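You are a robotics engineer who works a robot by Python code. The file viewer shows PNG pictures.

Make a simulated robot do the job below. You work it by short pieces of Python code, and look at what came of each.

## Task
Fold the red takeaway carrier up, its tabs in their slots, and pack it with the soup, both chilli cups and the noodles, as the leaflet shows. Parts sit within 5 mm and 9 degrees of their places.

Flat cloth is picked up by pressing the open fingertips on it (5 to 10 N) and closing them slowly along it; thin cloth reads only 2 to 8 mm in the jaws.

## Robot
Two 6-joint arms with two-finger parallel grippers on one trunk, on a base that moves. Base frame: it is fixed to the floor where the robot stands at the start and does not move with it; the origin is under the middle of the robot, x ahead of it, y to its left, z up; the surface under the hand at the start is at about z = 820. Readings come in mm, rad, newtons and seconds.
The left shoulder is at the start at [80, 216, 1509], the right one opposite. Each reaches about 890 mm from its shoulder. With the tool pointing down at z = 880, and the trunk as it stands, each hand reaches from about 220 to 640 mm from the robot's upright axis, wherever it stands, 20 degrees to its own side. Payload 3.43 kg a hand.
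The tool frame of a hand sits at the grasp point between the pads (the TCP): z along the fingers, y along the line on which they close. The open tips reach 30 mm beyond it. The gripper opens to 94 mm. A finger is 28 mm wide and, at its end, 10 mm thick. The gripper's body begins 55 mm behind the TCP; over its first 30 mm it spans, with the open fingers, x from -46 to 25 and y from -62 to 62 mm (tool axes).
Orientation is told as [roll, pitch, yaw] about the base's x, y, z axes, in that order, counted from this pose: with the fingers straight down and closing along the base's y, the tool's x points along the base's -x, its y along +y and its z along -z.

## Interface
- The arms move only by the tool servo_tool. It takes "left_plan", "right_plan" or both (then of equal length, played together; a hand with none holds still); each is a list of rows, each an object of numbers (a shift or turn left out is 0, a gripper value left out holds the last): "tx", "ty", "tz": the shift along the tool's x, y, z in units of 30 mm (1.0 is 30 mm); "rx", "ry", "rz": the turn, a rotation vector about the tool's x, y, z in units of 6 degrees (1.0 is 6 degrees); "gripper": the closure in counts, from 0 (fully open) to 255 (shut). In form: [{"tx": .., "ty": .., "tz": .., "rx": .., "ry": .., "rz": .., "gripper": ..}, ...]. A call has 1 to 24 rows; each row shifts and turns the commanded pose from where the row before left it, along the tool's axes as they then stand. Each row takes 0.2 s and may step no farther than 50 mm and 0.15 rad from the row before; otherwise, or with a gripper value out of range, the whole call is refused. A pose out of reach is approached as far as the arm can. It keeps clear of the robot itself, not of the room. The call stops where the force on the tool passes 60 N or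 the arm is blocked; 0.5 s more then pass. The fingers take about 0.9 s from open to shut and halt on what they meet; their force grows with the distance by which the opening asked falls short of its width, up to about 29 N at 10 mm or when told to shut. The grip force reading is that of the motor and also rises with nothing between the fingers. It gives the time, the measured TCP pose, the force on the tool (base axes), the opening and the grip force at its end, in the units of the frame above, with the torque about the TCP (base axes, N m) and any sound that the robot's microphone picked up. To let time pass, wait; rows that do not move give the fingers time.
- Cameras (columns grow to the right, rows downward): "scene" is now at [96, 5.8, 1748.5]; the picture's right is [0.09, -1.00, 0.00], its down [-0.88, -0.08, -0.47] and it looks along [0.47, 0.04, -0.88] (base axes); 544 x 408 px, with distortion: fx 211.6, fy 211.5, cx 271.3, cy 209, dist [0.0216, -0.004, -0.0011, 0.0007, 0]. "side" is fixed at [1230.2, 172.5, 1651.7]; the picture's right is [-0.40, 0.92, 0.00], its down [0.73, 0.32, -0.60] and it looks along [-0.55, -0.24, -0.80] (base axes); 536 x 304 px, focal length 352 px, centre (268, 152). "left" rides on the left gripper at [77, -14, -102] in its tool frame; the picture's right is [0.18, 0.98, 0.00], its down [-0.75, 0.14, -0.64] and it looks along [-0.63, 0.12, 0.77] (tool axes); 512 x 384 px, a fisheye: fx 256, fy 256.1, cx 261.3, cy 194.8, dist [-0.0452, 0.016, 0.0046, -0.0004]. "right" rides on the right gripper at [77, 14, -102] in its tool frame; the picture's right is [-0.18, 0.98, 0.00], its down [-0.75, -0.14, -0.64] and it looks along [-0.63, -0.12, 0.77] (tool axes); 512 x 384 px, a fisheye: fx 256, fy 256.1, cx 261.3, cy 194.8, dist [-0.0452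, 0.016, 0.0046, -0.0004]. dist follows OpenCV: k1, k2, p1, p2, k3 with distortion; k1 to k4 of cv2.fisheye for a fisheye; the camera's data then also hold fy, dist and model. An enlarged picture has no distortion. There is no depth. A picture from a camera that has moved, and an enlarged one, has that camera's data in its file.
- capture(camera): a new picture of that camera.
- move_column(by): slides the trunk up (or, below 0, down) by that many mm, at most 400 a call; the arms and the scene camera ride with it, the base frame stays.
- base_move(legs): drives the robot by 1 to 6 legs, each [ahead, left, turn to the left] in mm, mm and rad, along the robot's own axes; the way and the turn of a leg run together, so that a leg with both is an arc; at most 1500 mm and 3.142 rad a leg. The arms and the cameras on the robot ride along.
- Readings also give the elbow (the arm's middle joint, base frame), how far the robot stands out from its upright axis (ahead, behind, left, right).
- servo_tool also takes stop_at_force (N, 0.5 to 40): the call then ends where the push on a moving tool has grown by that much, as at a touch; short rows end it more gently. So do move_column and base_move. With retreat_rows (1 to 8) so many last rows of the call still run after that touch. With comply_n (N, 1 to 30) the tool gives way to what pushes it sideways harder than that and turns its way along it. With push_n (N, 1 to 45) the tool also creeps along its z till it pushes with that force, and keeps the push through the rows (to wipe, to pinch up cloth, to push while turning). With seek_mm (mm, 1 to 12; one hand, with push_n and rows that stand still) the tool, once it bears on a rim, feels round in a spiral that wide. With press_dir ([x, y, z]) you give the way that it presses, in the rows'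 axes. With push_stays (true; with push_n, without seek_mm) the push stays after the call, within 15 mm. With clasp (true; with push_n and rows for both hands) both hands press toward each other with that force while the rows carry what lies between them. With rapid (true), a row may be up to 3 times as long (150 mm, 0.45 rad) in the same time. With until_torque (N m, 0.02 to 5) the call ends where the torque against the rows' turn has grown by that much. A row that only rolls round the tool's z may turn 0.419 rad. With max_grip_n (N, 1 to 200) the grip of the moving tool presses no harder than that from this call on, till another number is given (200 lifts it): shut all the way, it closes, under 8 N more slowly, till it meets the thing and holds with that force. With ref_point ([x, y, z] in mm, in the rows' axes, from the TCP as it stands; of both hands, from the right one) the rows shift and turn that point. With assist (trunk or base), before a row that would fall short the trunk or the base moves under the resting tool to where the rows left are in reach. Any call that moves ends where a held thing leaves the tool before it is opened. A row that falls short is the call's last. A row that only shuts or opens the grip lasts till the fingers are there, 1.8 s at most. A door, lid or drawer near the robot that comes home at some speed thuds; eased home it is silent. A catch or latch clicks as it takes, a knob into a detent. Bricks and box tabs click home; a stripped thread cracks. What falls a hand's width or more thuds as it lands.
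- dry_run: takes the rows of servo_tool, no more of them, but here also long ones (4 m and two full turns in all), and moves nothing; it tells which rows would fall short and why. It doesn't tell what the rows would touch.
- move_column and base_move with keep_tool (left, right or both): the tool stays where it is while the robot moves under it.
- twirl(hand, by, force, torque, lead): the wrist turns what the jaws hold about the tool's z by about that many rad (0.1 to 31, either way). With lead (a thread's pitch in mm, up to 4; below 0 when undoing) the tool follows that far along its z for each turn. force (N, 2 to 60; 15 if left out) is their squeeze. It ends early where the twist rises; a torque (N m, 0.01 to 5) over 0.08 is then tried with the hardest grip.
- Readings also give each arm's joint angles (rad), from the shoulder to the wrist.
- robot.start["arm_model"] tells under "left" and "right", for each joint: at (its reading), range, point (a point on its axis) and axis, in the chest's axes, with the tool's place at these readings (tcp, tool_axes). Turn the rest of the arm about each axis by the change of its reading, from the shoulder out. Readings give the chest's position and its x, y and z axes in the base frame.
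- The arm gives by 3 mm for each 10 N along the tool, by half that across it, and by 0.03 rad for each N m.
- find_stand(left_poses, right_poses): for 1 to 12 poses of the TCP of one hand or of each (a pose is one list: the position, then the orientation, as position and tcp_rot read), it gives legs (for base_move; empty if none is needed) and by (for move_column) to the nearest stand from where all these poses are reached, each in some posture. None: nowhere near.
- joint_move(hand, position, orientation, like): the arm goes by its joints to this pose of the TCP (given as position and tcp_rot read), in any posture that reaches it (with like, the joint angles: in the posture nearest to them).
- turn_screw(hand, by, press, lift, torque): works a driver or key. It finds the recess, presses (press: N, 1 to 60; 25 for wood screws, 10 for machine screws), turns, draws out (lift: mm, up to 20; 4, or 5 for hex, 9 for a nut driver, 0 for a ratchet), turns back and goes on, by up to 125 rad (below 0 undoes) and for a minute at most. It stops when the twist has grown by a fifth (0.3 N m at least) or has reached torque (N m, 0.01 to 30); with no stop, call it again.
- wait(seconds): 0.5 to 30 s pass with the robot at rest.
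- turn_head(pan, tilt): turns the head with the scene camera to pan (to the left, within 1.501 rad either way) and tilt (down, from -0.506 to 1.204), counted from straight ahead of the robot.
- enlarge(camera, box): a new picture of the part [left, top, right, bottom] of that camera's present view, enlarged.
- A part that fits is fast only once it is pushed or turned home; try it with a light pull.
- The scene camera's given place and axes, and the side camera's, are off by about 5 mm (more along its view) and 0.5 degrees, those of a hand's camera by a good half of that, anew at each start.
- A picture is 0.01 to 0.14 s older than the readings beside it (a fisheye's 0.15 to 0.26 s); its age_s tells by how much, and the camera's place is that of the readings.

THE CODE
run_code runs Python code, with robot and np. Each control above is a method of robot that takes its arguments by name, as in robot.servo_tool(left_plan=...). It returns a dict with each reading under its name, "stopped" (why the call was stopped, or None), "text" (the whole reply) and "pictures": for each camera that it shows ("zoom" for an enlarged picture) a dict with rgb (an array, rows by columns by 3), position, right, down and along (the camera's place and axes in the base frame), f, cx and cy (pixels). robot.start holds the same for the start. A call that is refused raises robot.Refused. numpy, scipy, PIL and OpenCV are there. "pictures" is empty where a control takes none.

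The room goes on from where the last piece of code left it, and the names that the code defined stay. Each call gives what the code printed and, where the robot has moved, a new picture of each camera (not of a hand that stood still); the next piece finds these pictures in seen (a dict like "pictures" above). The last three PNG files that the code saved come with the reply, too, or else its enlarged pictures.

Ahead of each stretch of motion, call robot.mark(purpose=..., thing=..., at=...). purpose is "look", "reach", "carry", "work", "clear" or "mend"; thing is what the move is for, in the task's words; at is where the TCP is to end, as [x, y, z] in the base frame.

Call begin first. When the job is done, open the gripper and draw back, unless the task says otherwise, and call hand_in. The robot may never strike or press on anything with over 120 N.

Request:
begin()

```text
The code runs in /workdir/runs/start0.
time: 0.0
left_position: [562.6, 216.2, 1031.8]
left_tcp_rot: [0.001, 0.001, -0.001]
left_ft_force: [-0.2, -0.3, -0.6]
left_wrist_torque: [0.0, -0.01, -0.03]
left_finger_gap: 94.0
left_gripper_force: 0.1
left_joint angles: [0.002, 0.374, 0.0, 1.48, 0.0, -1.854, -0.002]
left_elbow: [246.1, 215.7, 1188.6]
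right_position: [418.8, -191.5, 1032.0]
right_tcp_rot: [0.0, 0.001, 0.0]
right_ft_force: [-0.2, 0.2, 0.0]
right_wrist_torque: [0.02, 0.01, -0.03]
right_finger_gap: 93.6
right_gripper_force: 0.1
right_joint angles: [-0.072, -0.01, 0.0, 1.986, 0.0, -1.977, 0.073]
right_elbow: [116.1, -212.7, 1149.8]
trunk travel left (down, up): [-840.0, 0.0]
robot x, y, heading: [0.7, -0.9, -0.002]
stands out: [608.0, 332.0, 305.0, 304.0]
chest position: [-0.5, -0.3, 1508.6]
chest axes: [[1.0, 0.0, -0.0002], [0.0, 1.0, 0.0], [0.0002, 0.0, 1.0]]
head pan, tilt: [0.089, 1.084]
at 0 s; pictures: scene, right, left, side
```

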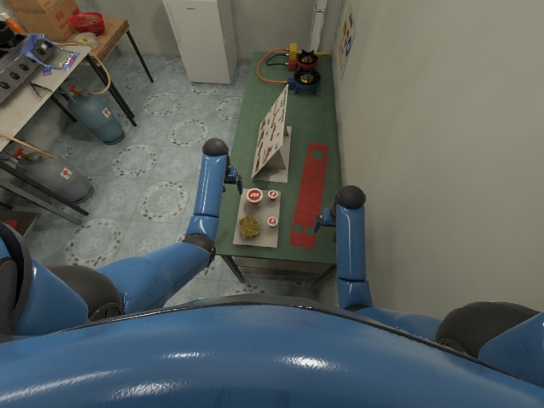

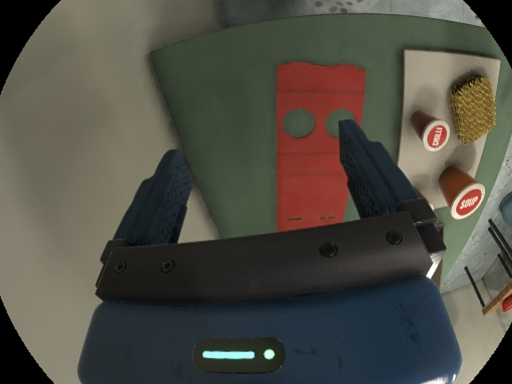

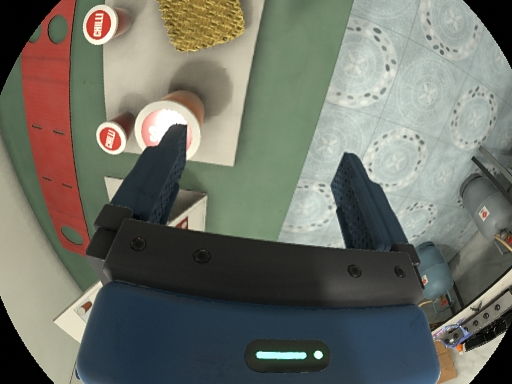

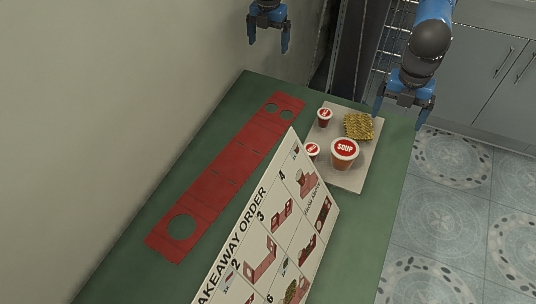

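```python
from PIL import Image
print(robot.start.keys())
print(robot.start['arm_model'])
def save(p,name,scale=1):
    im=Image.fromarray(np.array(p['rgb']).astype(np.uint8))
    if scale!=1: im=im.resize((int(im.width*scale),int(im.height*scale)),Image.LANCZOS)
    im.save(name)
r=robot.enlarge(camera='side',box=[180,120,360,304]); print(r['text']); save(r['pictures']['zoom'],'a.png'); print({k:v for k,v in r['pictures']['zoom'].items() if k!='rgb'}, r['pictures']['zoom']['rgb'].shape)
r=robot.enlarge(camera='scene',box=[235,80,315,190]); save(r['pictures']['zoom'],'b.png')
r=robot.enlarge(camera='scene',box=[220,135,350,260]); save(r['pictures']['zoom'],'c.png')
```

```text
dict_keys(['stopped', 'text', 'time', 'left_position', 'left_tcp_rot', 'left_ft_force', 'left_wrist_torque', 'left_finger_gap', 'left_gripper_force', 'left_joint angles', 'left_elbow', 'right_position', 'right_tcp_rot', 'right_ft_force', 'right_wrist_torque', 'right_finger_gap', 'right_gripper_force', 'right_joint angles', 'right_elbow', 'trunk travel left (down, up)', 'robot x, y, heading', 'stands out', 'chest position', 'chest axes', 'head pan, tilt', 'pictures', 'arm_model'])
{'left': {'at': [0.00087, 0.37333, 0.0, 1.47952, 0.0, -1.85284, -0.00087], 'range': [[-1.8675, 1.8675], [-1.15192, 2.16421], [0.0, 0.0], [0.03491, 2.56563], [-2.86234, 2.86234], [-2.00713, 2.00713], [-3.00197, 3.00197]], 'point': [[79.6, 215.6, 102.1], [79.7, 215.6, 0.2], [119.4, 215.7, -101.0], [246.4, 215.8, -323.7], [354.3, 215.9, -330.9], [561.7, 216.1, -270.8], [561.7, 216.1, -340.8]], 'axis': [[-0.0002, 0.0, 1.0], [0.0009, -1.0, 0.0], [0.0, 0.0, 0.0], [0.0009, -1.0, 0.0], [-0.9604, -0.0009, -0.2785], [0.001, -1.0, -0.0001], [-0.0002, -0.0001, 1.0]], 'slides': [False, False, False, False, False, False, False], 'tcp':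 [561.7, 216.1, -475.8], 'tool_axes': [[-1.0, 0.0, -0.0002], [0.0, 1.0, 0.0001], [0.0002, 0.0001, -1.0]]}, 'right': {'at': [-0.07226, -0.00977, 0.0, 1.98706, 0.00017, -1.97728, 0.07243], 'range': [[-1.8675, 1.8675], [-1.15192, 2.16421], [0.0, 0.0], [0.03491, 2.56563], [-2.86234, 2.86234], [-2.00713, 2.00713], [-3.00197, 3.00197]], 'point': [[79.6, -215.6, 102.1], [79.7, -215.6, 0.2], [78.6, -215.7, -108.5], [113.1, -213.2, -362.6], [220.8, -205.4, -356.3], [418.6, -191.1, -270.9], [418.7, -191.1, -340.9]], 'axis': [[0.0002, 0.0, -1.0], [0.0721, -0.9974, 0.0], [0.0, 0.0, 0.0], [0.0721, -0.9974, 0.0], [0.9161, 0.0662, 0.3956], [0.0722, -0.9974, -0.0001], [0.0002, 0.0001, -1.0]], 'slides': [False, False, False, False, False, False, False], 'tcp': [418.7, -191.1, -475.9], 'tool_axes': [[-1.0, 0.0002, -0.0002], [0.0002, 1.0, 0.0001], [0.0002, 0.0001, -1.0]]}}
1.65 times; it has an f, cx and cy of its own
{'position': array([1230.2,  172.5, 1651.7]), 'right': array([-0.4031,  0.9152,  0.    ]), 'down': array([ 0.7298,  0.3214, -0.6034]), 'along': array([-0.5522, -0.2432, -0.7975]), 'f': 581.7, 'cx': 264.7, 'cy': 52.9, 'age_s': 0.089} (304, 536, 3)
at 0 s; pictures: a.png, b.png, c.png
```

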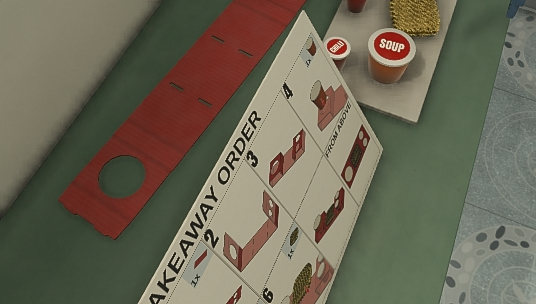

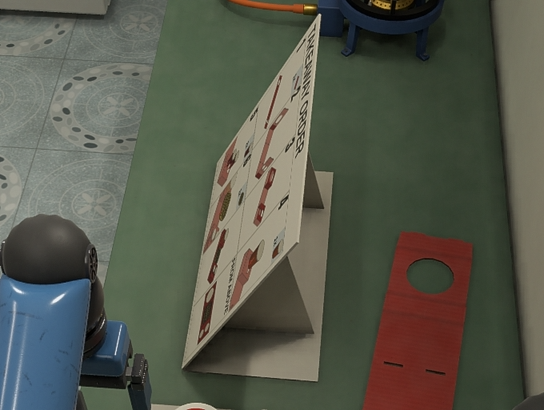

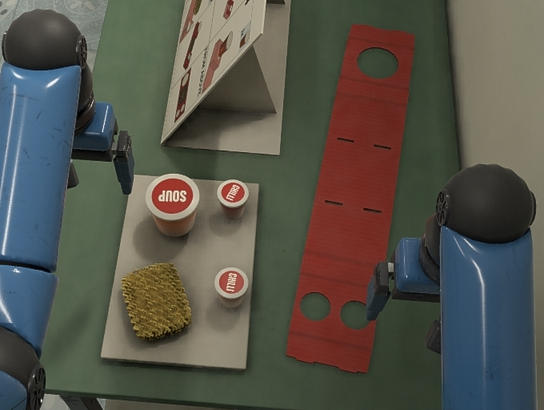

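```python
import cv2
def ray(p,u,v):
    fx=p['f']; fy=p.get('fy',fx)
    x=(u-p['cx'])/fx; y=(v-p['cy'])/fy
    if p.get('dist') is not None:
        K=np.array([[fx,0,p['cx']],[0,fy,p['cy']],[0,0,1.]])
        pts=np.array([[[u,v]]],float)
        if p.get('model')=='fisheye': x,y=cv2.fisheye.undistortPoints(pts,K,np.array(p['dist'],float))[0,0]
        else: x,y=cv2.undistortPoints(pts,K,np.array(p['dist'],float))[0,0]
    d=np.array(p['right'])*x+np.array(p['down'])*y+np.array(p['along'])
    return np.array(p['position'],float), d/np.linalg.norm(d)
def onz(p,u,v,z):
    o,d=ray(p,u,v); return o+d*(z-o[2])/d[2]
def proj(p,P):
    P=np.atleast_2d(np.array(P,float))-np.array(p['position'])
    c=np.stack([P@np.array(p['right']),P@np.array(p['down']),P@np.array(p['along'])],1)
    fx=p['f']; fy=p.get('fy',fx)
    K=np.array([[fx,0,p['cx']],[0,fy,p['cy']],[0,0,1.]])
    if p.get('dist') is not None:
        if p.get('model')=='fisheye':
            r=np.hypot(c[:,0],c[:,1]); th=np.arctan2(r,c[:,2]); k=p['dist']
            td=th*(1+k[0]*th**2+k[1]*th**4+k[2]*th**6+k[3]*th**8)
            s=td/np.maximum(r,1e-9)
            return np.stack([fx*c[:,0]*s+p['cx'],fy*c[:,1]*s+p['cy']],1)
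        return cv2.projectPoints(c,np.zeros(3),np.zeros(3),K,np.array(p['dist'],float))[0][:,0]
    return np.stack([fx*c[:,0]/c[:,2]+p['cx'],fy*c[:,1]/c[:,2]+p['cy']],1)
def tri(*obs):
    A=np.zeros((3,3));b=np.zeros(3);R=[]
    for p,u,v in obs:
        o,d=ray(p,u,v);M=np.eye(3)-np.outer(d,d);A+=M;b+=M@o;R.append((o,M))
    X=np.linalg.solve(A,b)
    return X,[round(float(np.linalg.norm(M@(X-o))),1) for o,M in R]
def zoom(cam,box,name=None,scale=1):
    r=robot.enlarge(camera=cam,box=box); p=r['pictures']['zoom']
    if name: save(p,name,scale)
    return p
for k,p in robot.start['pictures'].items(): print(k,{a:b for a,b in p.items() if a!='rgb'})
z1=zoom('scene',[235,80,315,140],'a.png',2)
z2=zoom('scene',[230,120,310,180],'b.png',2)
z3=zoom('side',[240,120,350,220],'c.png',2)
```

```text
scene {'position': array([  96. ,    5.8, 1748.5]), 'right': array([ 0.0881, -0.9961,  0.    ]), 'down': array([-0.8805, -0.0778, -0.4676]), 'along': array([ 0.4658,  0.0412, -0.8839]), 'f': 211.6, 'cx': 271.3, 'cy': 209.0, 'fy': 211.5, 'dist': array([ 0.0216, -0.004 , -0.0011,  0.0007,  0.    ]), 'model': 'radial', 'age_s': 0.047}
right {'position': array([ 342.2, -176.8, 1131.9]), 'right': array([1.851e-01, 9.827e-01, 1.000e-04]), 'down': array([ 0.7544, -0.1422,  0.6408]), 'along': array([ 0.6297, -0.1185, -0.7677]), 'f': 256.0, 'cx': 261.3, 'cy': 194.8, 'fy': 256.1, 'dist': array([-0.0452,  0.016 ,  0.0046, -0.0004]), 'model': 'fisheye', 'age_s': 0.18}
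left {'position': array([ 485. ,  201.7, 1132.4]), 'right': array([-1.845e-01,  9.828e-01,  4.000e-04]), 'down': array([0.7534, 0.1411, 0.6423]), 'along': array([ 0.6312,  0.1188, -0.7665]), 'f': 256.0, 'cx': 261.3, 'cy': 194.8, 'fy': 256.1, 'dist': array([-0.0452,  0.016 ,  0.0046, -0.0004]), 'model': 'fisheye', 'age_s': 0.201}
side {'position': array([1230.2,  172.5, 1651.7]), 'right': array([-0.4031,  0.9152,  0.    ]), 'down': array([ 0.7298,  0.3214, -0.6034]), 'along': array([-0.5522, -0.2432, -0.7975]), 'f': 352.1, 'cx': 268.0, 'cy': 152.0, 'age_s': 0.089}
at 0 s; pictures: a.png, b.png, c.png
```

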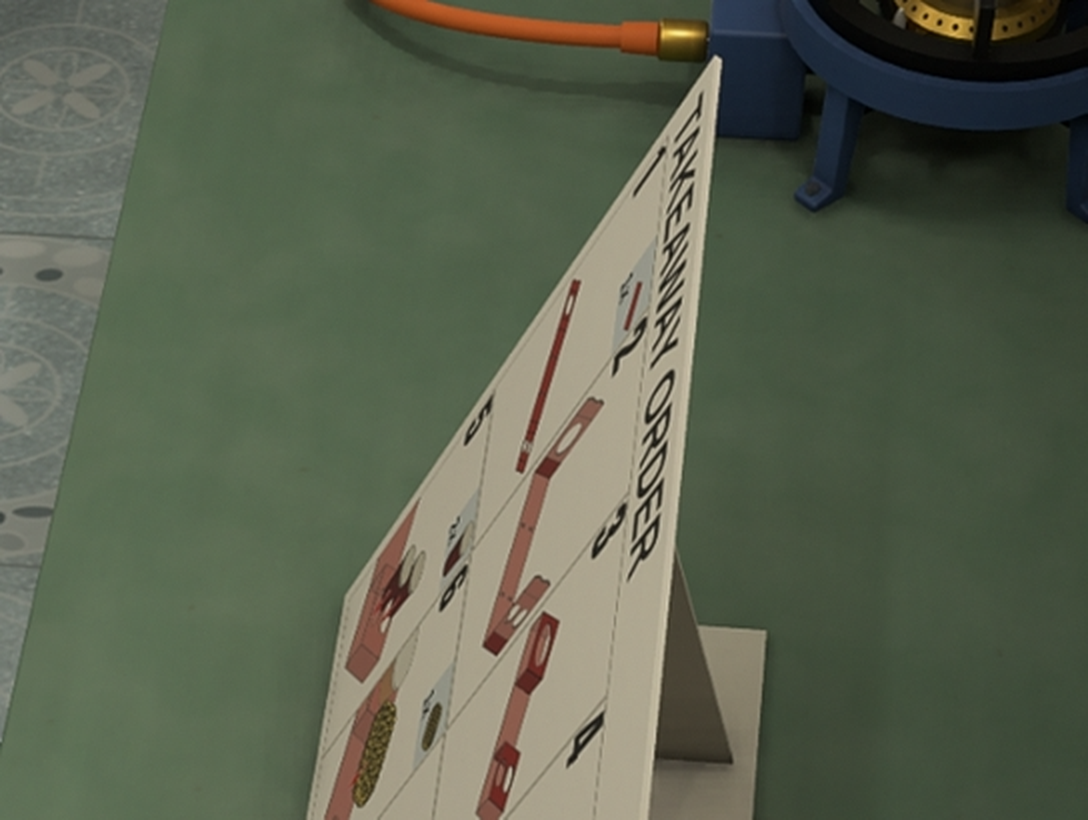

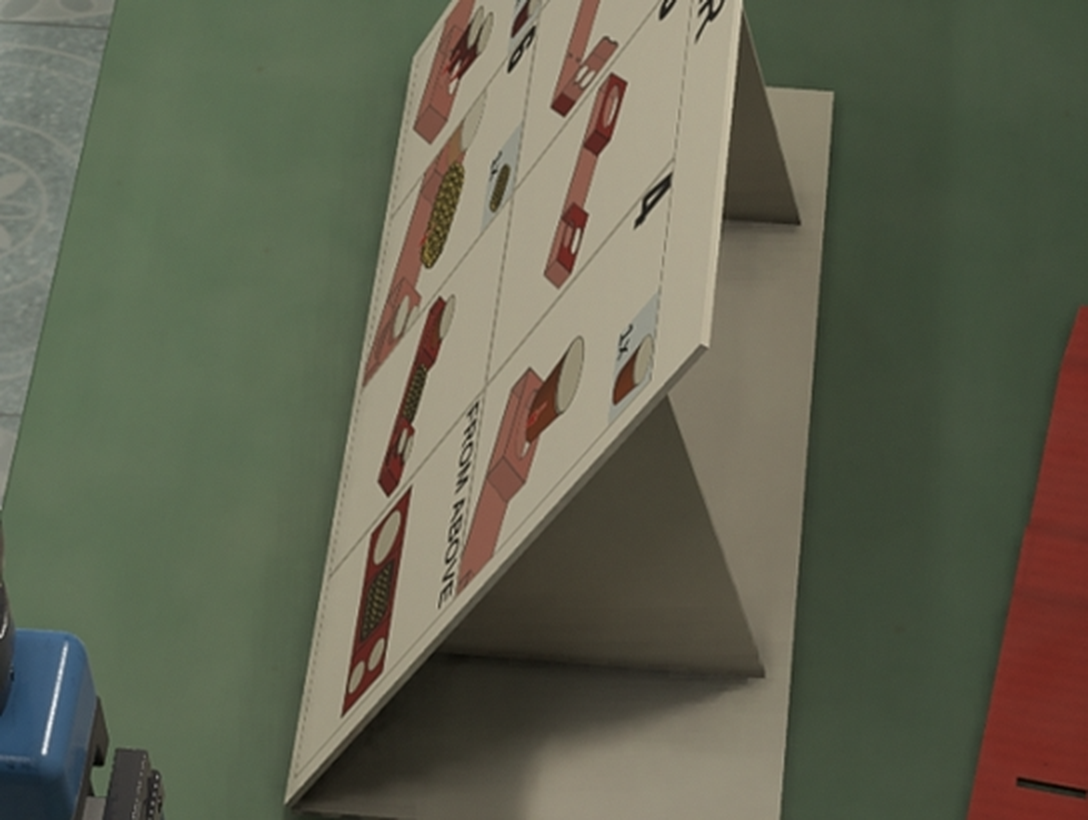

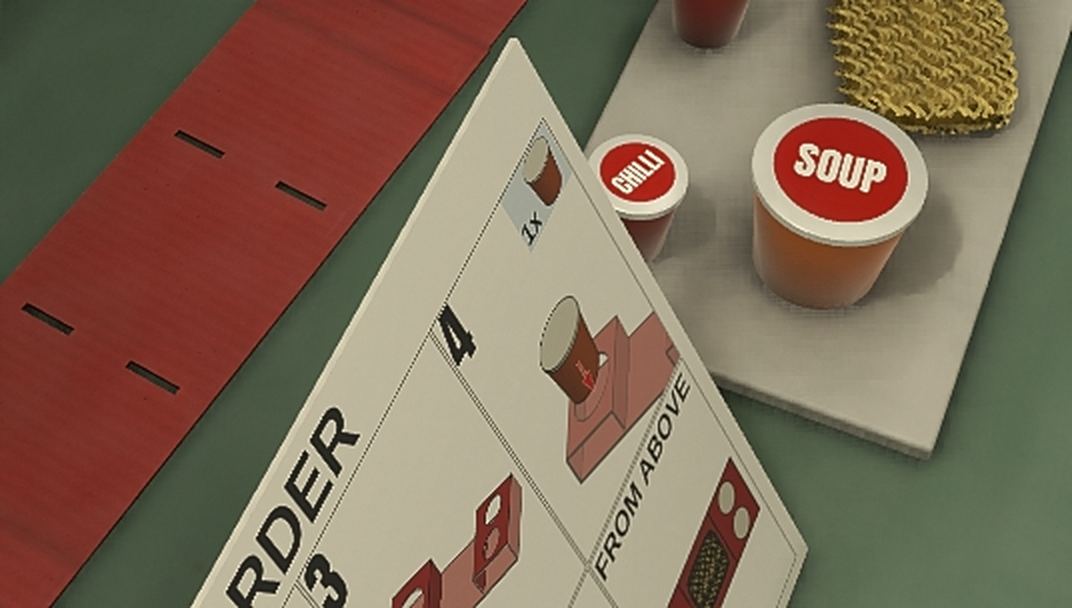

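```python
TN,e=tri((z2,351.5,172.5),(z3,258,20)); print(TN,e)
BN,e=tri((z2,143,401),(z3,403,274)); print(BN,e)
TF=onz(z1,358,28.5,TN[2]); BF=onz(z1,172.5,297.5,BN[2]); print(TF,BF)
def warp(pics,O,U,V,W,H):
    # pixel (i,j) -> O+U*i+V*j
    ii,jj=np.meshgrid(np.arange(W),np.arange(H))
    P=O+ii.reshape(-1,1)*U+jj.reshape(-1,1)*V
    acc=np.zeros((H,W,3));wt=np.zeros((H,W,1))
    for p in pics:
        uv=proj(p,P).reshape(H,W,2).astype(np.float32)
        img=np.array(p['rgb']).astype(np.uint8);h,w=img.shape[:2]
        m=((uv[...,0]>1)&(uv[...,0]<w-2)&(uv[...,1]>1)&(uv[...,1]<h-2))[...,None]
        acc+=cv2.remap(img,uv[...,0],uv[...,1],cv2.INTER_CUBIC)*m;wt+=m
    return (acc/np.maximum(wt,1)).clip(0,255).astype(np.uint8)
ps=[zoom('side',[x,y,x+89,y+51]) for x in (180,225,270) for y in (120,155,190,222,253)]
pc=[zoom('scene',[230,y,320,y+68]) for y in (75,95,115)]
L=np.linalg.norm(TN-TF);Hh=np.linalg.norm(BN-TN);print(L,Hh)
s=3
U=(TN-TF)/L/s;V=(BN-TN)/Hh/s
Image.fromarray(warp(ps,TF,U,V,int(L*s),int(Hh*s))).save('a.png')
Image.fromarray(warp(pc,TF,U,V,int(L*s),int(Hh*s))).save('b.png')
```

```text
[ 753.42495216   18.99173914 1083.05406424] [0.9, 0.9]
[755.18724475 170.58471871 822.52922807] [2.3, 2.3]
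[1175.88089973   17.00720346 1083.05406424] [1177.65970158  170.28029884  822.52922807]
422.46060883797344 301.424496998568
at 0 s; pictures: a.png, b.png
```

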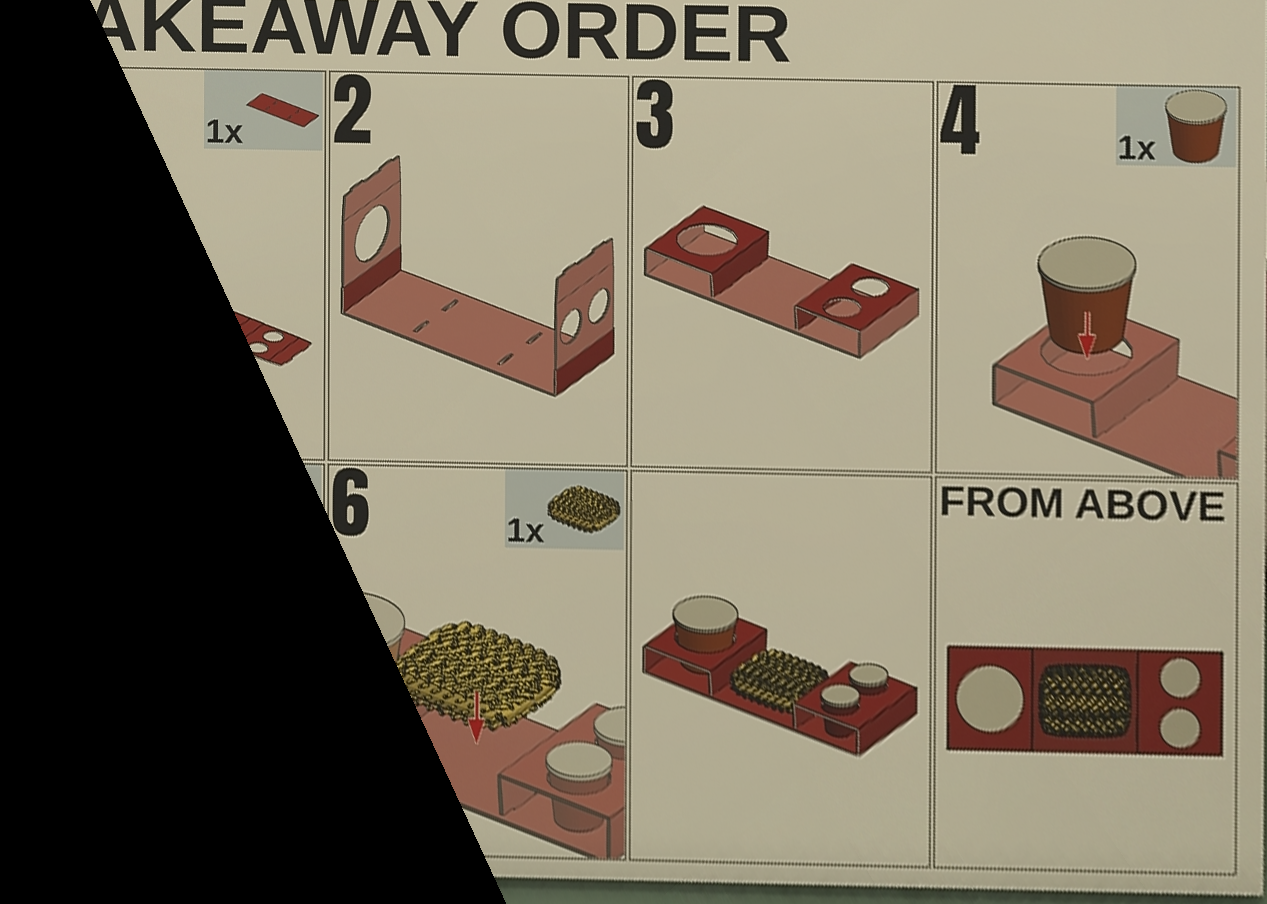

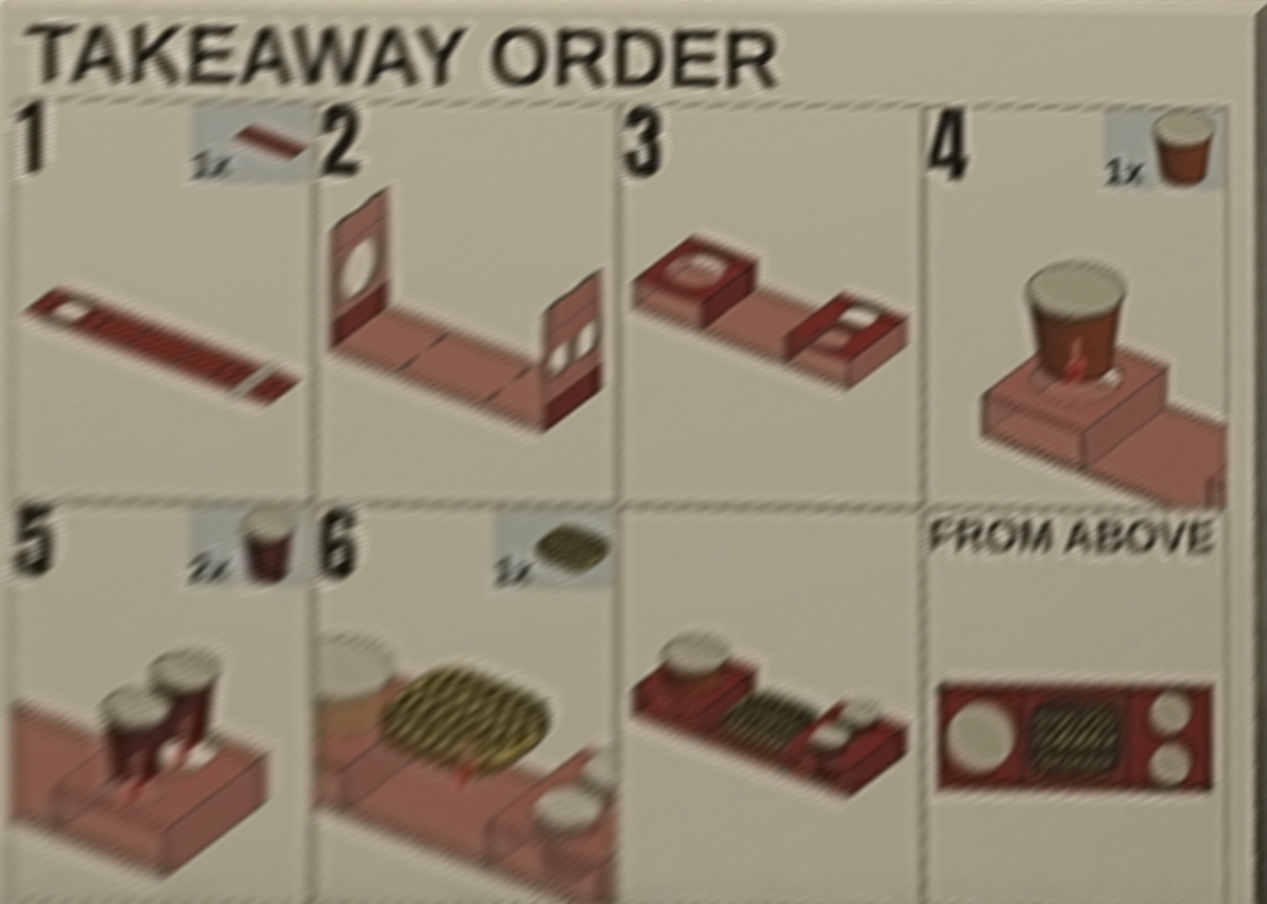

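```python
from PIL import ImageDraw
def topview(pics,x0,x1,y0,y1,z,s,name=None,grid=50):
    # picture: right = +x, down = -y
    W=int((x1-x0)*s);H=int((y1-y0)*s)
    im=Image.fromarray(warp(pics,np.array([x0,y1,z],float),np.array([1/s,0,0]),np.array([0,-1/s,0]),W,H))
    d=ImageDraw.Draw(im)
    if grid:
        for x in range(int(np.ceil(x0/grid))*grid,int(x1),grid):
            d.text(((x-x0)*s+2,2),str(x),fill='yellow')
            for y in range(int(np.ceil(y0/grid))*grid,int(y1),grid):
                u,v=(x-x0)*s,(y1-y)*s
                d.line([u-3,v,u+3,v],fill='cyan');d.line([u,v-3,u,v+3],fill='cyan')
        for y in range(int(np.ceil(y0/grid))*grid,int(y1),grid): d.text((2,(y1-y)*s+2),str(y),fill='yellow')
    if name: im.save(name)
    return im
pc=[zoom('scene',[265,y,355,y+68]) for y in (135,165,195)]
ps=[zoom('side',[x,y,x+89,y+51]) for x,y in [(130,220),(140,190),(160,170),(180,150),(200,125),(220,105),(240,80)]]
topview(pc,340,1100,-240,-40,823,2,'a.png')
topview(ps,340,1100,-240,-40,823,2,'b.png')
zr=zoom('right',[260,50,390,180],'c.png',2)
```

```text
at 0 s; pictures: a.png, b.png, c.png
```

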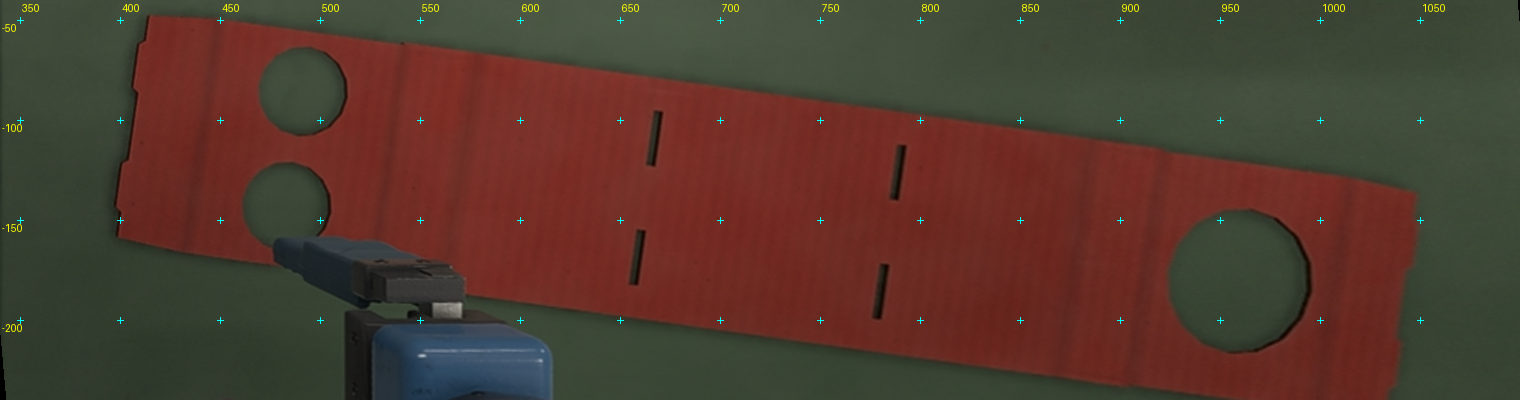

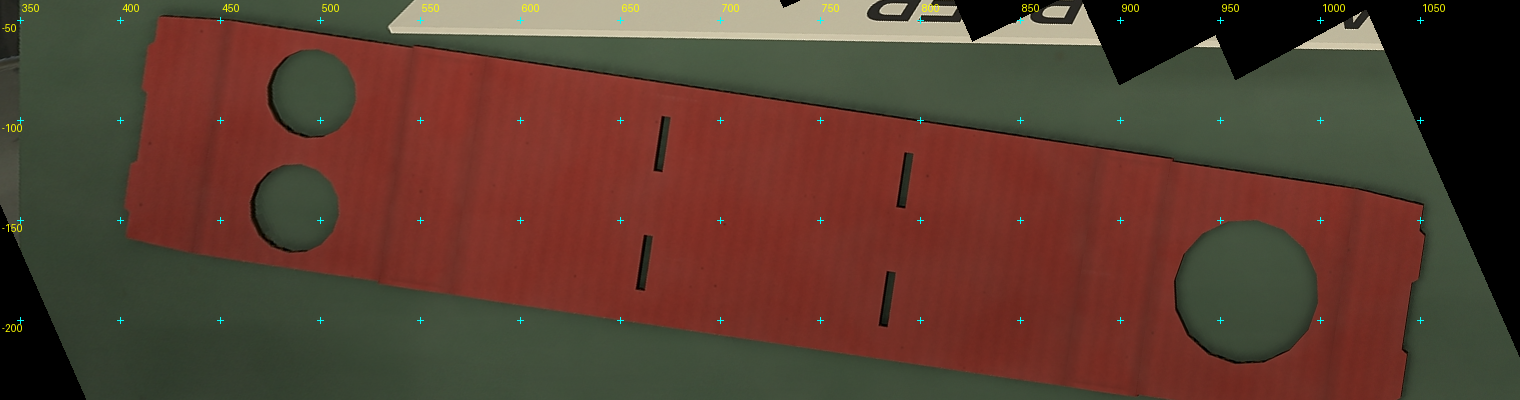

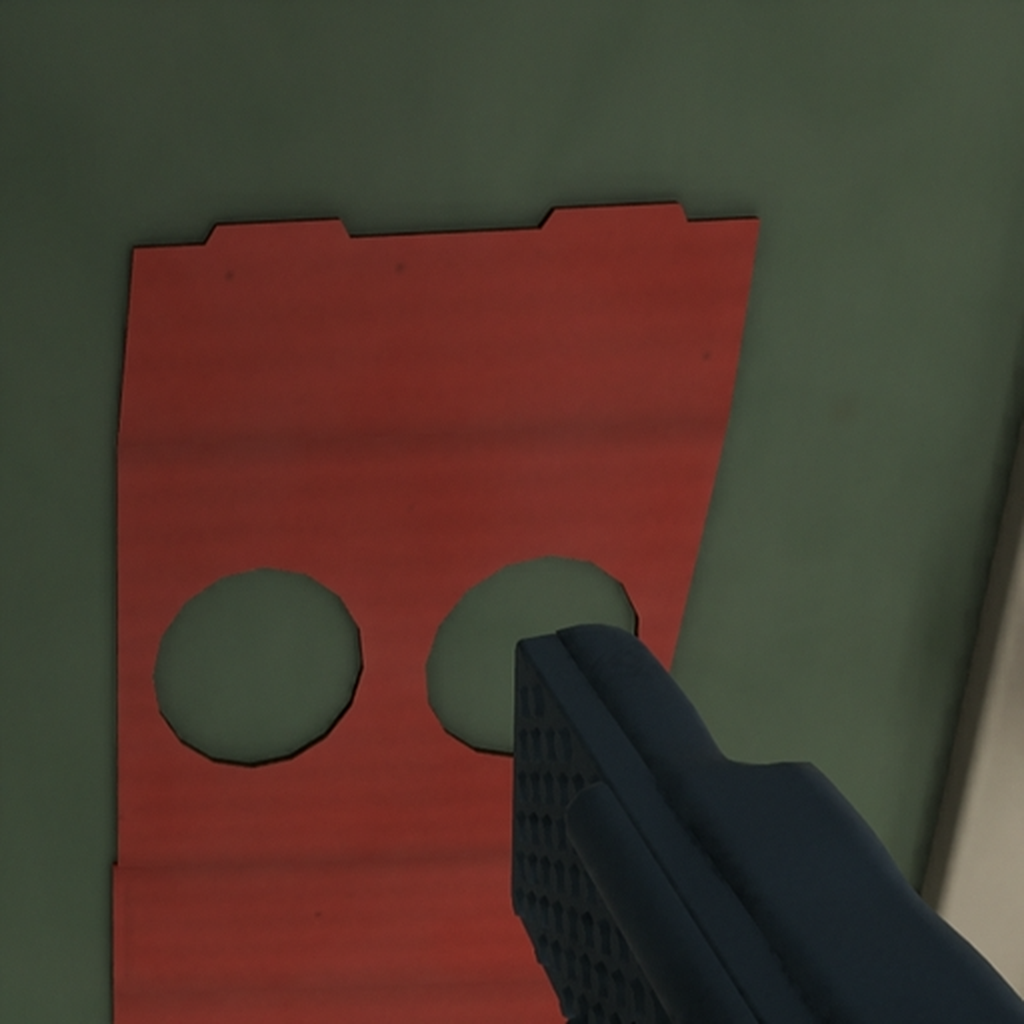

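```python
a=zoom('side',[230,0,450,125],'a.png',2)
b=zoom('scene',[190,215,360,320],'b.png',2)
c1=zoom('side',[225,0,315,58]); c2=zoom('side',[350,60,460,135])
Image.fromarray(np.vstack([c1['rgb'],c2['rgb']]).astype(np.uint8)).resize((1072,1216),Image.LANCZOS).save('c.png')
S=robot.start['pictures']
for uv in [(214,254),(336,265),(252,53),(330,52)]: print(onz(S['scene'],*uv,820))
print(onz(S['side'],244,70,820),onz(S['right'],151,52,820))
```

```text
[336.63115318 283.45600204 820.        ]
[ 335.73510124 -254.87147958  820.        ]
[1974.17180262  327.08604407  820.        ]
[2039.55865286 -292.49710753  820.        ]
[ 350.76024932 -309.10999315  820.        ] [ 344.64677175 -317.21403622  820.        ]
at 0 s; pictures: a.png, b.png, c.png
```

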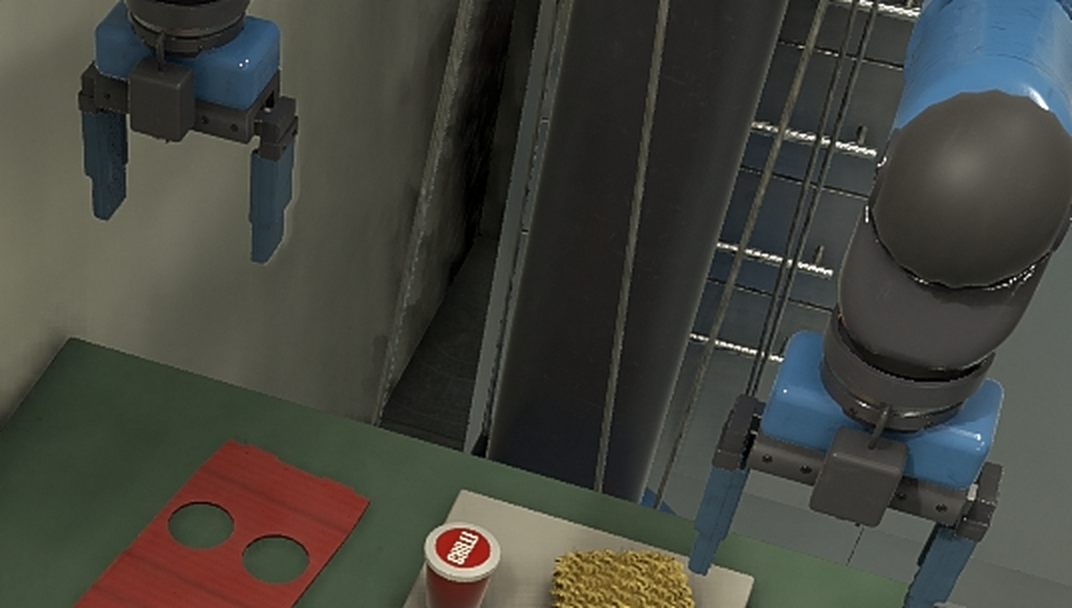

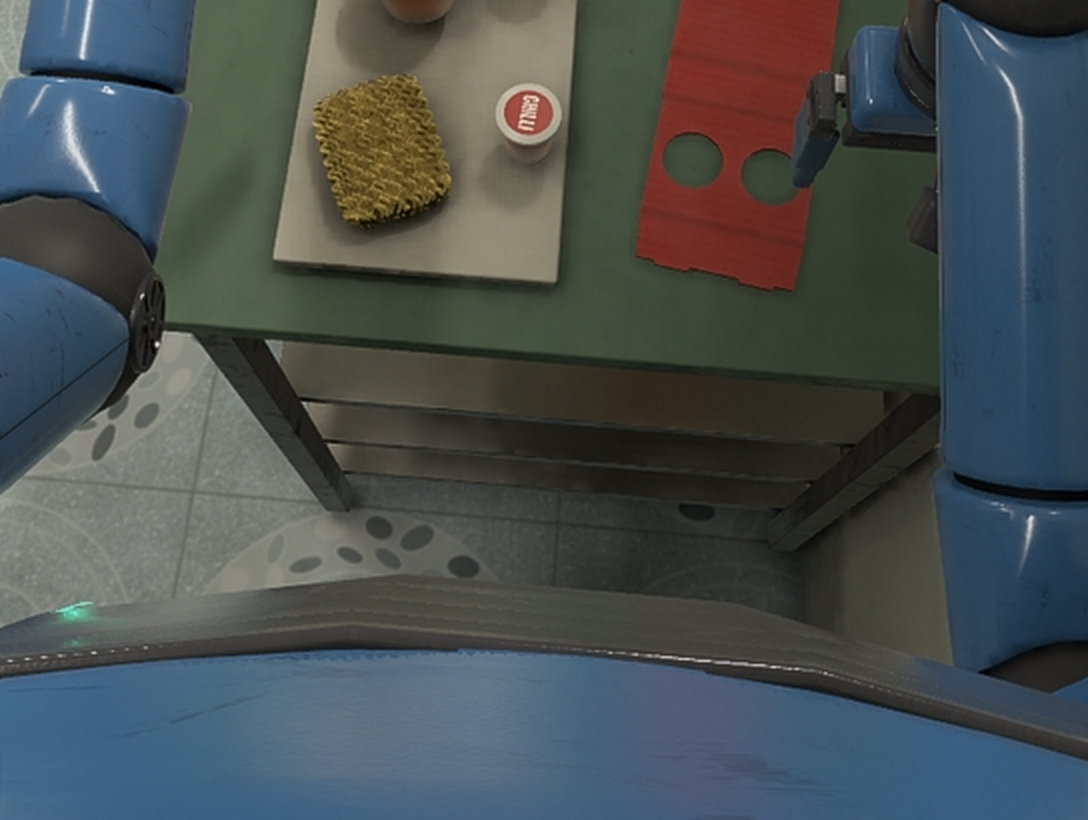

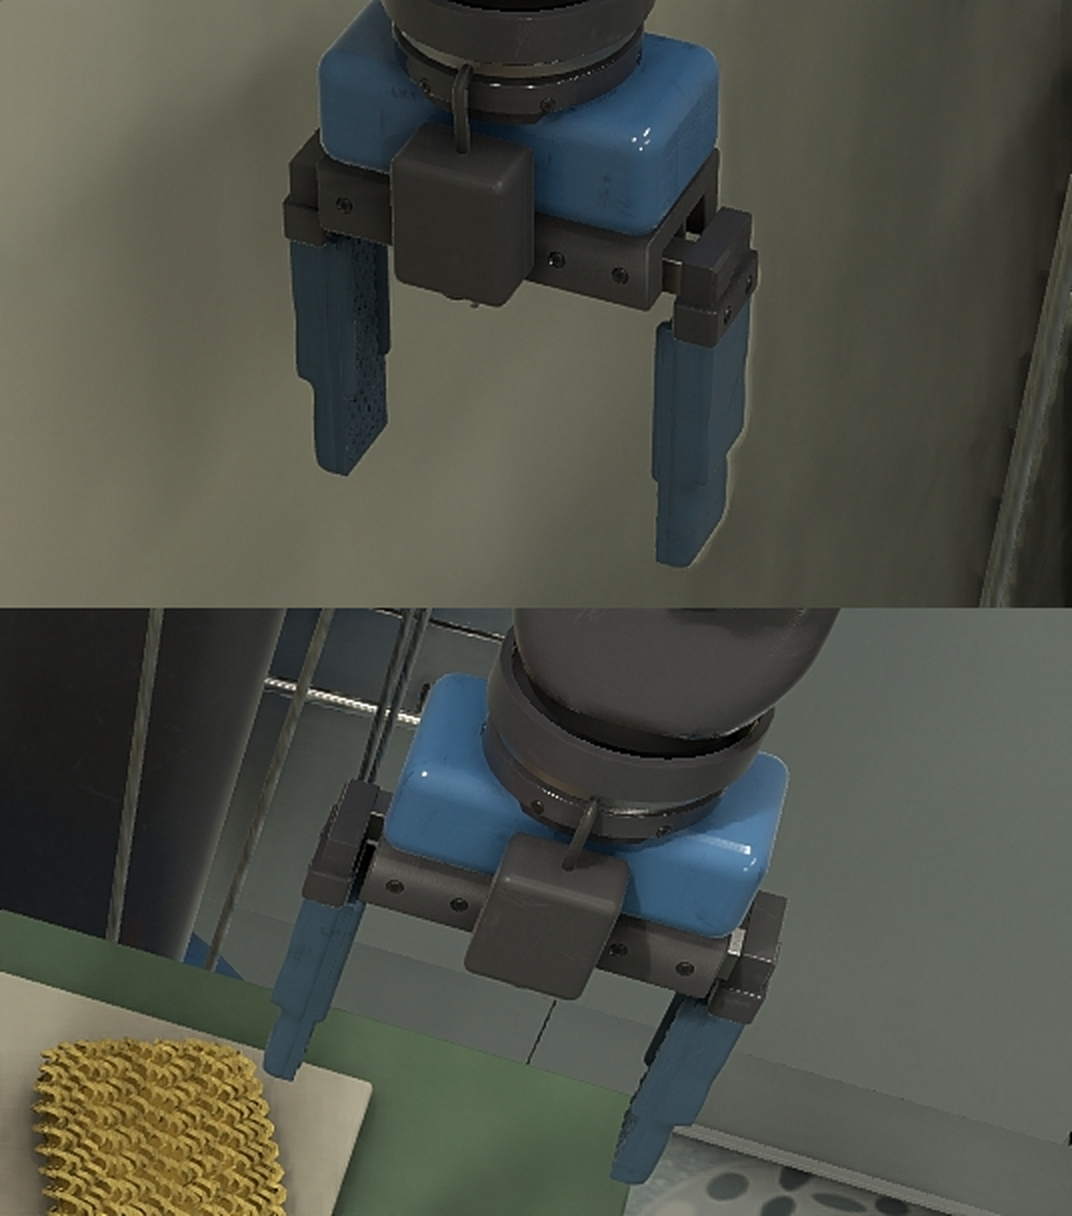

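```python
SZ={'scene':(544,408),'side':(536,304),'left':(512,384),'right':(512,384)}
def cover(cam,pts,k=5,base=None):
    # enlarged tiles that cover the 3-D points
    base=base or robot.capture(camera=cam)['pictures'][cam]
    uv=proj(base,pts);W,H=SZ[cam]
    w,h=(W/k,H/k) if cam in('scene','side') else (W/k,W/k)
    out=[];done=np.zeros(len(uv),bool)
    done|=(uv[:,0]<0)|(uv[:,0]>W)|(uv[:,1]<0)|(uv[:,1]>H)
    for i in range(len(uv)):
        if done[i]: continue
        l=int(np.clip(uv[i,0]-w/2,0,W-w));t=int(np.clip(uv[i,1]-h/2,0,H-h))
        p=zoom(cam,[l,t,int(l+w),int(t+h)]);out.append(p)
        q=proj(p,pts);hh,ww=p['rgb'].shape[:2]
        done|=(q[:,0]>.12*ww)&(q[:,0]<.88*ww)&(q[:,1]>.12*hh)&(q[:,1]<.88*hh);done[i]=True
    return out
def planeview(cam,O,U,V,u0,u1,v0,v1,s,k=5,grid=10,name=None):
    O=np.array(O,float);U=np.array(U,float);V=np.array(V,float)
    pts=np.array([O+U*a+V*b for a in np.arange(u0,u1+1,8) for b in np.arange(v0,v1+1,8)])
    pics=cover(cam,pts,k)
    im=Image.fromarray(warp(pics,O+U*u0+V*v1,U/s,-V/s,int((u1-u0)*s),int((v1-v0)*s)))
    raw=np.array(im)
    d=ImageDraw.Draw(im)
    for a in range(int(np.ceil(u0/grid))*grid,int(u1),grid):
        if a%(2*grid)==0:d.text(((a-u0)*s-6,2),str(a),fill='yellow')
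        for b in range(int(np.ceil(v0/grid))*grid,int(v1),grid):
            x,y=(a-u0)*s,(v1-b)*s; d.line([x-1,y,x+1,y],fill='cyan');d.line([x,y-1,x,y+1],fill='cyan')
    for b in range(int(np.ceil(v0/grid))*grid,int(v1),grid):
        if b%(2*grid)==0:d.text((2,(v1-b)*s-5),str(b),fill='yellow')
    if name: im.save(name)
    return im,raw
def axes(th): return np.array([np.cos(th),np.sin(th),0]),np.array([-np.sin(th),np.cos(th),0])
th0=np.radians(-8.2);U,V=axes(th0);C0=np.array([724,-149,822.5])
planeview('right',C0,U,V,-340,-40,-70,70,5,name='a.png')
planeview('scene',C0,U,V,-340,340,-70,70,2.3,name='b.png')
planeview('side',C0,U,V,40,340,-70,70,5,name='c.png')
```

```text
at 0 s; pictures: a.png, b.png, c.png
```

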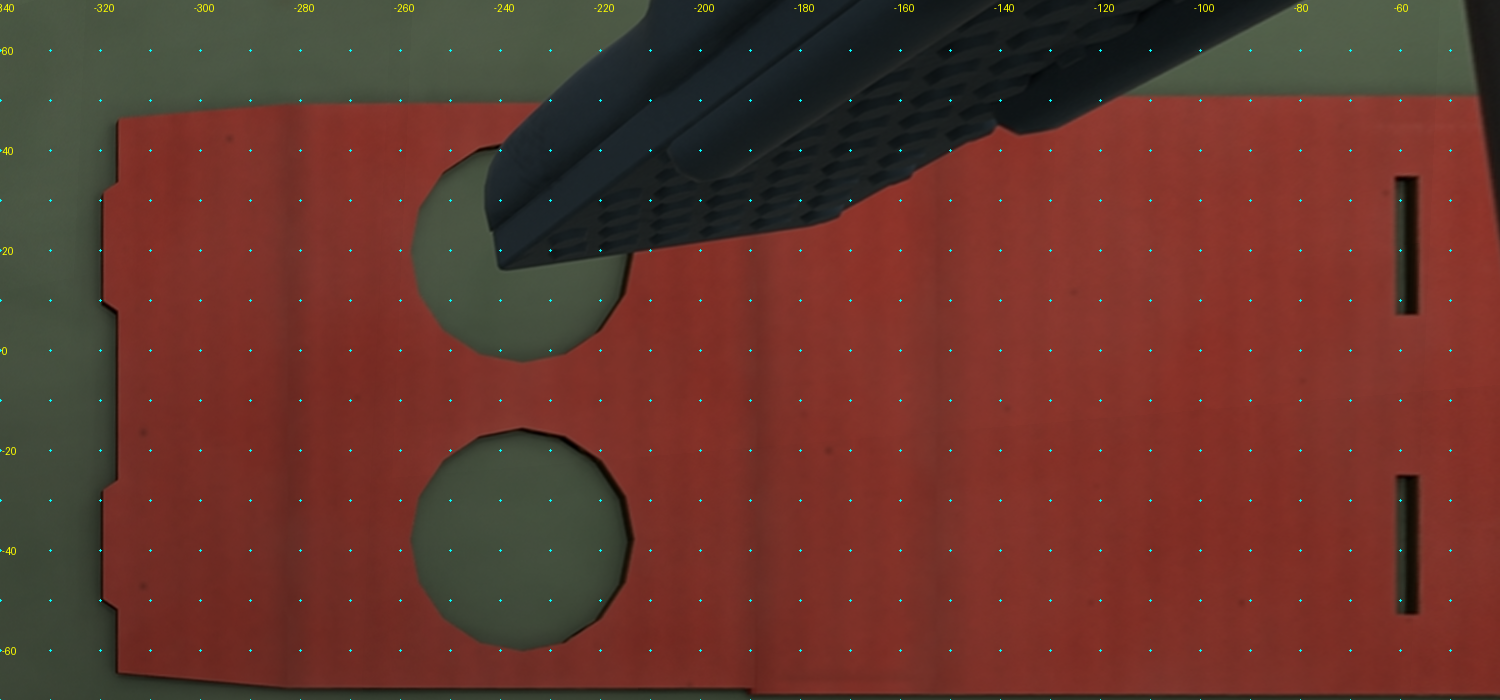

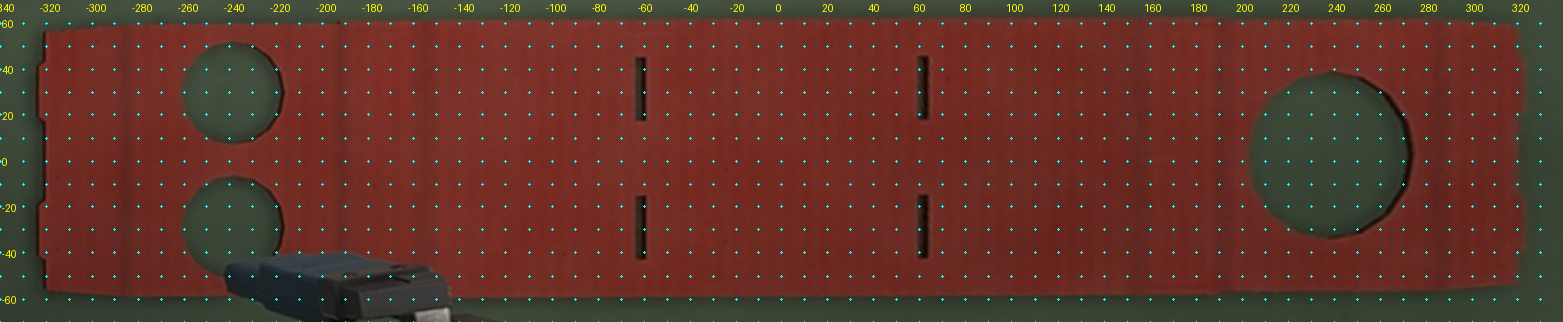

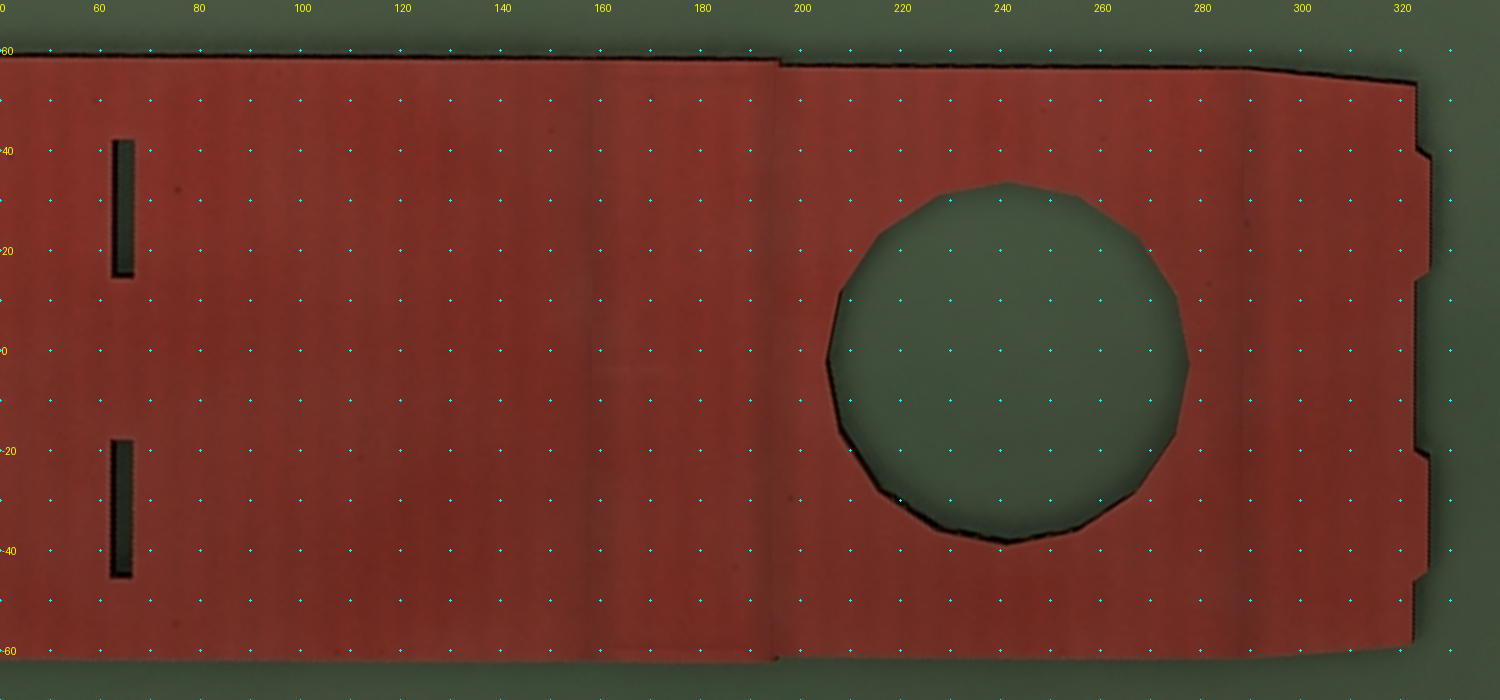

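```python
def sheet(ps,name,scale=1,cols=2):
    ims=[Image.fromarray(np.array(p['rgb']).astype(np.uint8)) for p in ps]
    w=max(i.width for i in ims);h=max(i.height for i in ims);rows=(len(ims)+cols-1)//cols
    o=Image.new('RGB',(w*cols,h*rows))
    for k,i in enumerate(ims): o.paste(i,((k%cols)*w,(k//cols)*h))
    if scale!=1:o=o.resize((int(o.width*scale),int(o.height*scale)),Image.LANCZOS)
    o.save(name); print(name,'tile',w,h)
tS=zoom('scene',[212,183,302,251],'a.png',2)
tD=zoom('side',[270,100,420,200],'b.png',2.5)
f1=zoom('right',[130,130,220,220]);f2=zoom('right',[310,105,400,195]);f3=zoom('left',[125,105,215,195]);f4=zoom('left',[310,135,400,225])
sheet([f1,f2,f3,f4],'c.png')
from scipy.spatial.transform import Rotation as Rot, Slerp
R0=np.diag([-1.,1,-1])
def rpy2R(r): return Rot.from_euler('xyz',r).as_matrix()@R0
def R2rpy(R): return Rot.from_matrix(R@R0).as_euler('xyz')
def pose(r,h): return np.array(r[h+'_position'],float),rpy2R(r[h+'_tcp_rot'])
for h,fs in (('right',(f1,f2)),('left',(f3,f4))):
    p,R=pose(robot.start,h)
    print(h,R.T@(S[h]['position']-p),R.T@S[h]['along'])
    for f,sg in zip(fs,(-1,1)):
        print(proj(f,[p+R@np.array([x,sg*47,30]) for x in (14,-14)]).round(1))
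print([onz(S['right'],u,0,0).round() for u in (230,270,310,350)],[onz(S['right'],u,0,250).round() for u in (230,350)])
print('legs',onz(b,340/2,510/2,0),onz(b,780/2,550/2,0),'wallfoot',onz(b,803/2,600/2,0),'edge',onz(b,200/2,326/2,820),onz(b,900/2,383/2,820))
```

```text
c.png tile 512 512
right [ 76.69986168  14.7        -99.82335006] [-0.63046739 -0.1185      0.76706992]
[[304.4 139.4]
 [386.1 319. ]]
[[143.4 152. ]
 [140.  347.2]]
left [  77.68602239  -14.4770631  -100.53689158] [-0.63184707  0.11866521  0.76598758]
[[355.5 152.5]
 [359.  347.7]]
[[161.8 117.9]
 [ 82.8 292. ]]
[array([ 224., -285.,    0.]), array([ 258., -125.,    0.]), array([279.,  40.,   0.]), array([286., 216.,   0.])] [array([ 250., -261.,  250.]), array([298., 129., 250.])]
legs [339.9274151  250.08821901   0.        ] [ 341.06043506 -288.14749396    0.        ] wallfoot [ 287.05208984 -315.42845623    0.        ] edge [337.75870392 250.60242771 820.        ] [ 340.849595   -231.73524229  820.        ]
at 0 s; pictures: a.png, b.png, c.png
```

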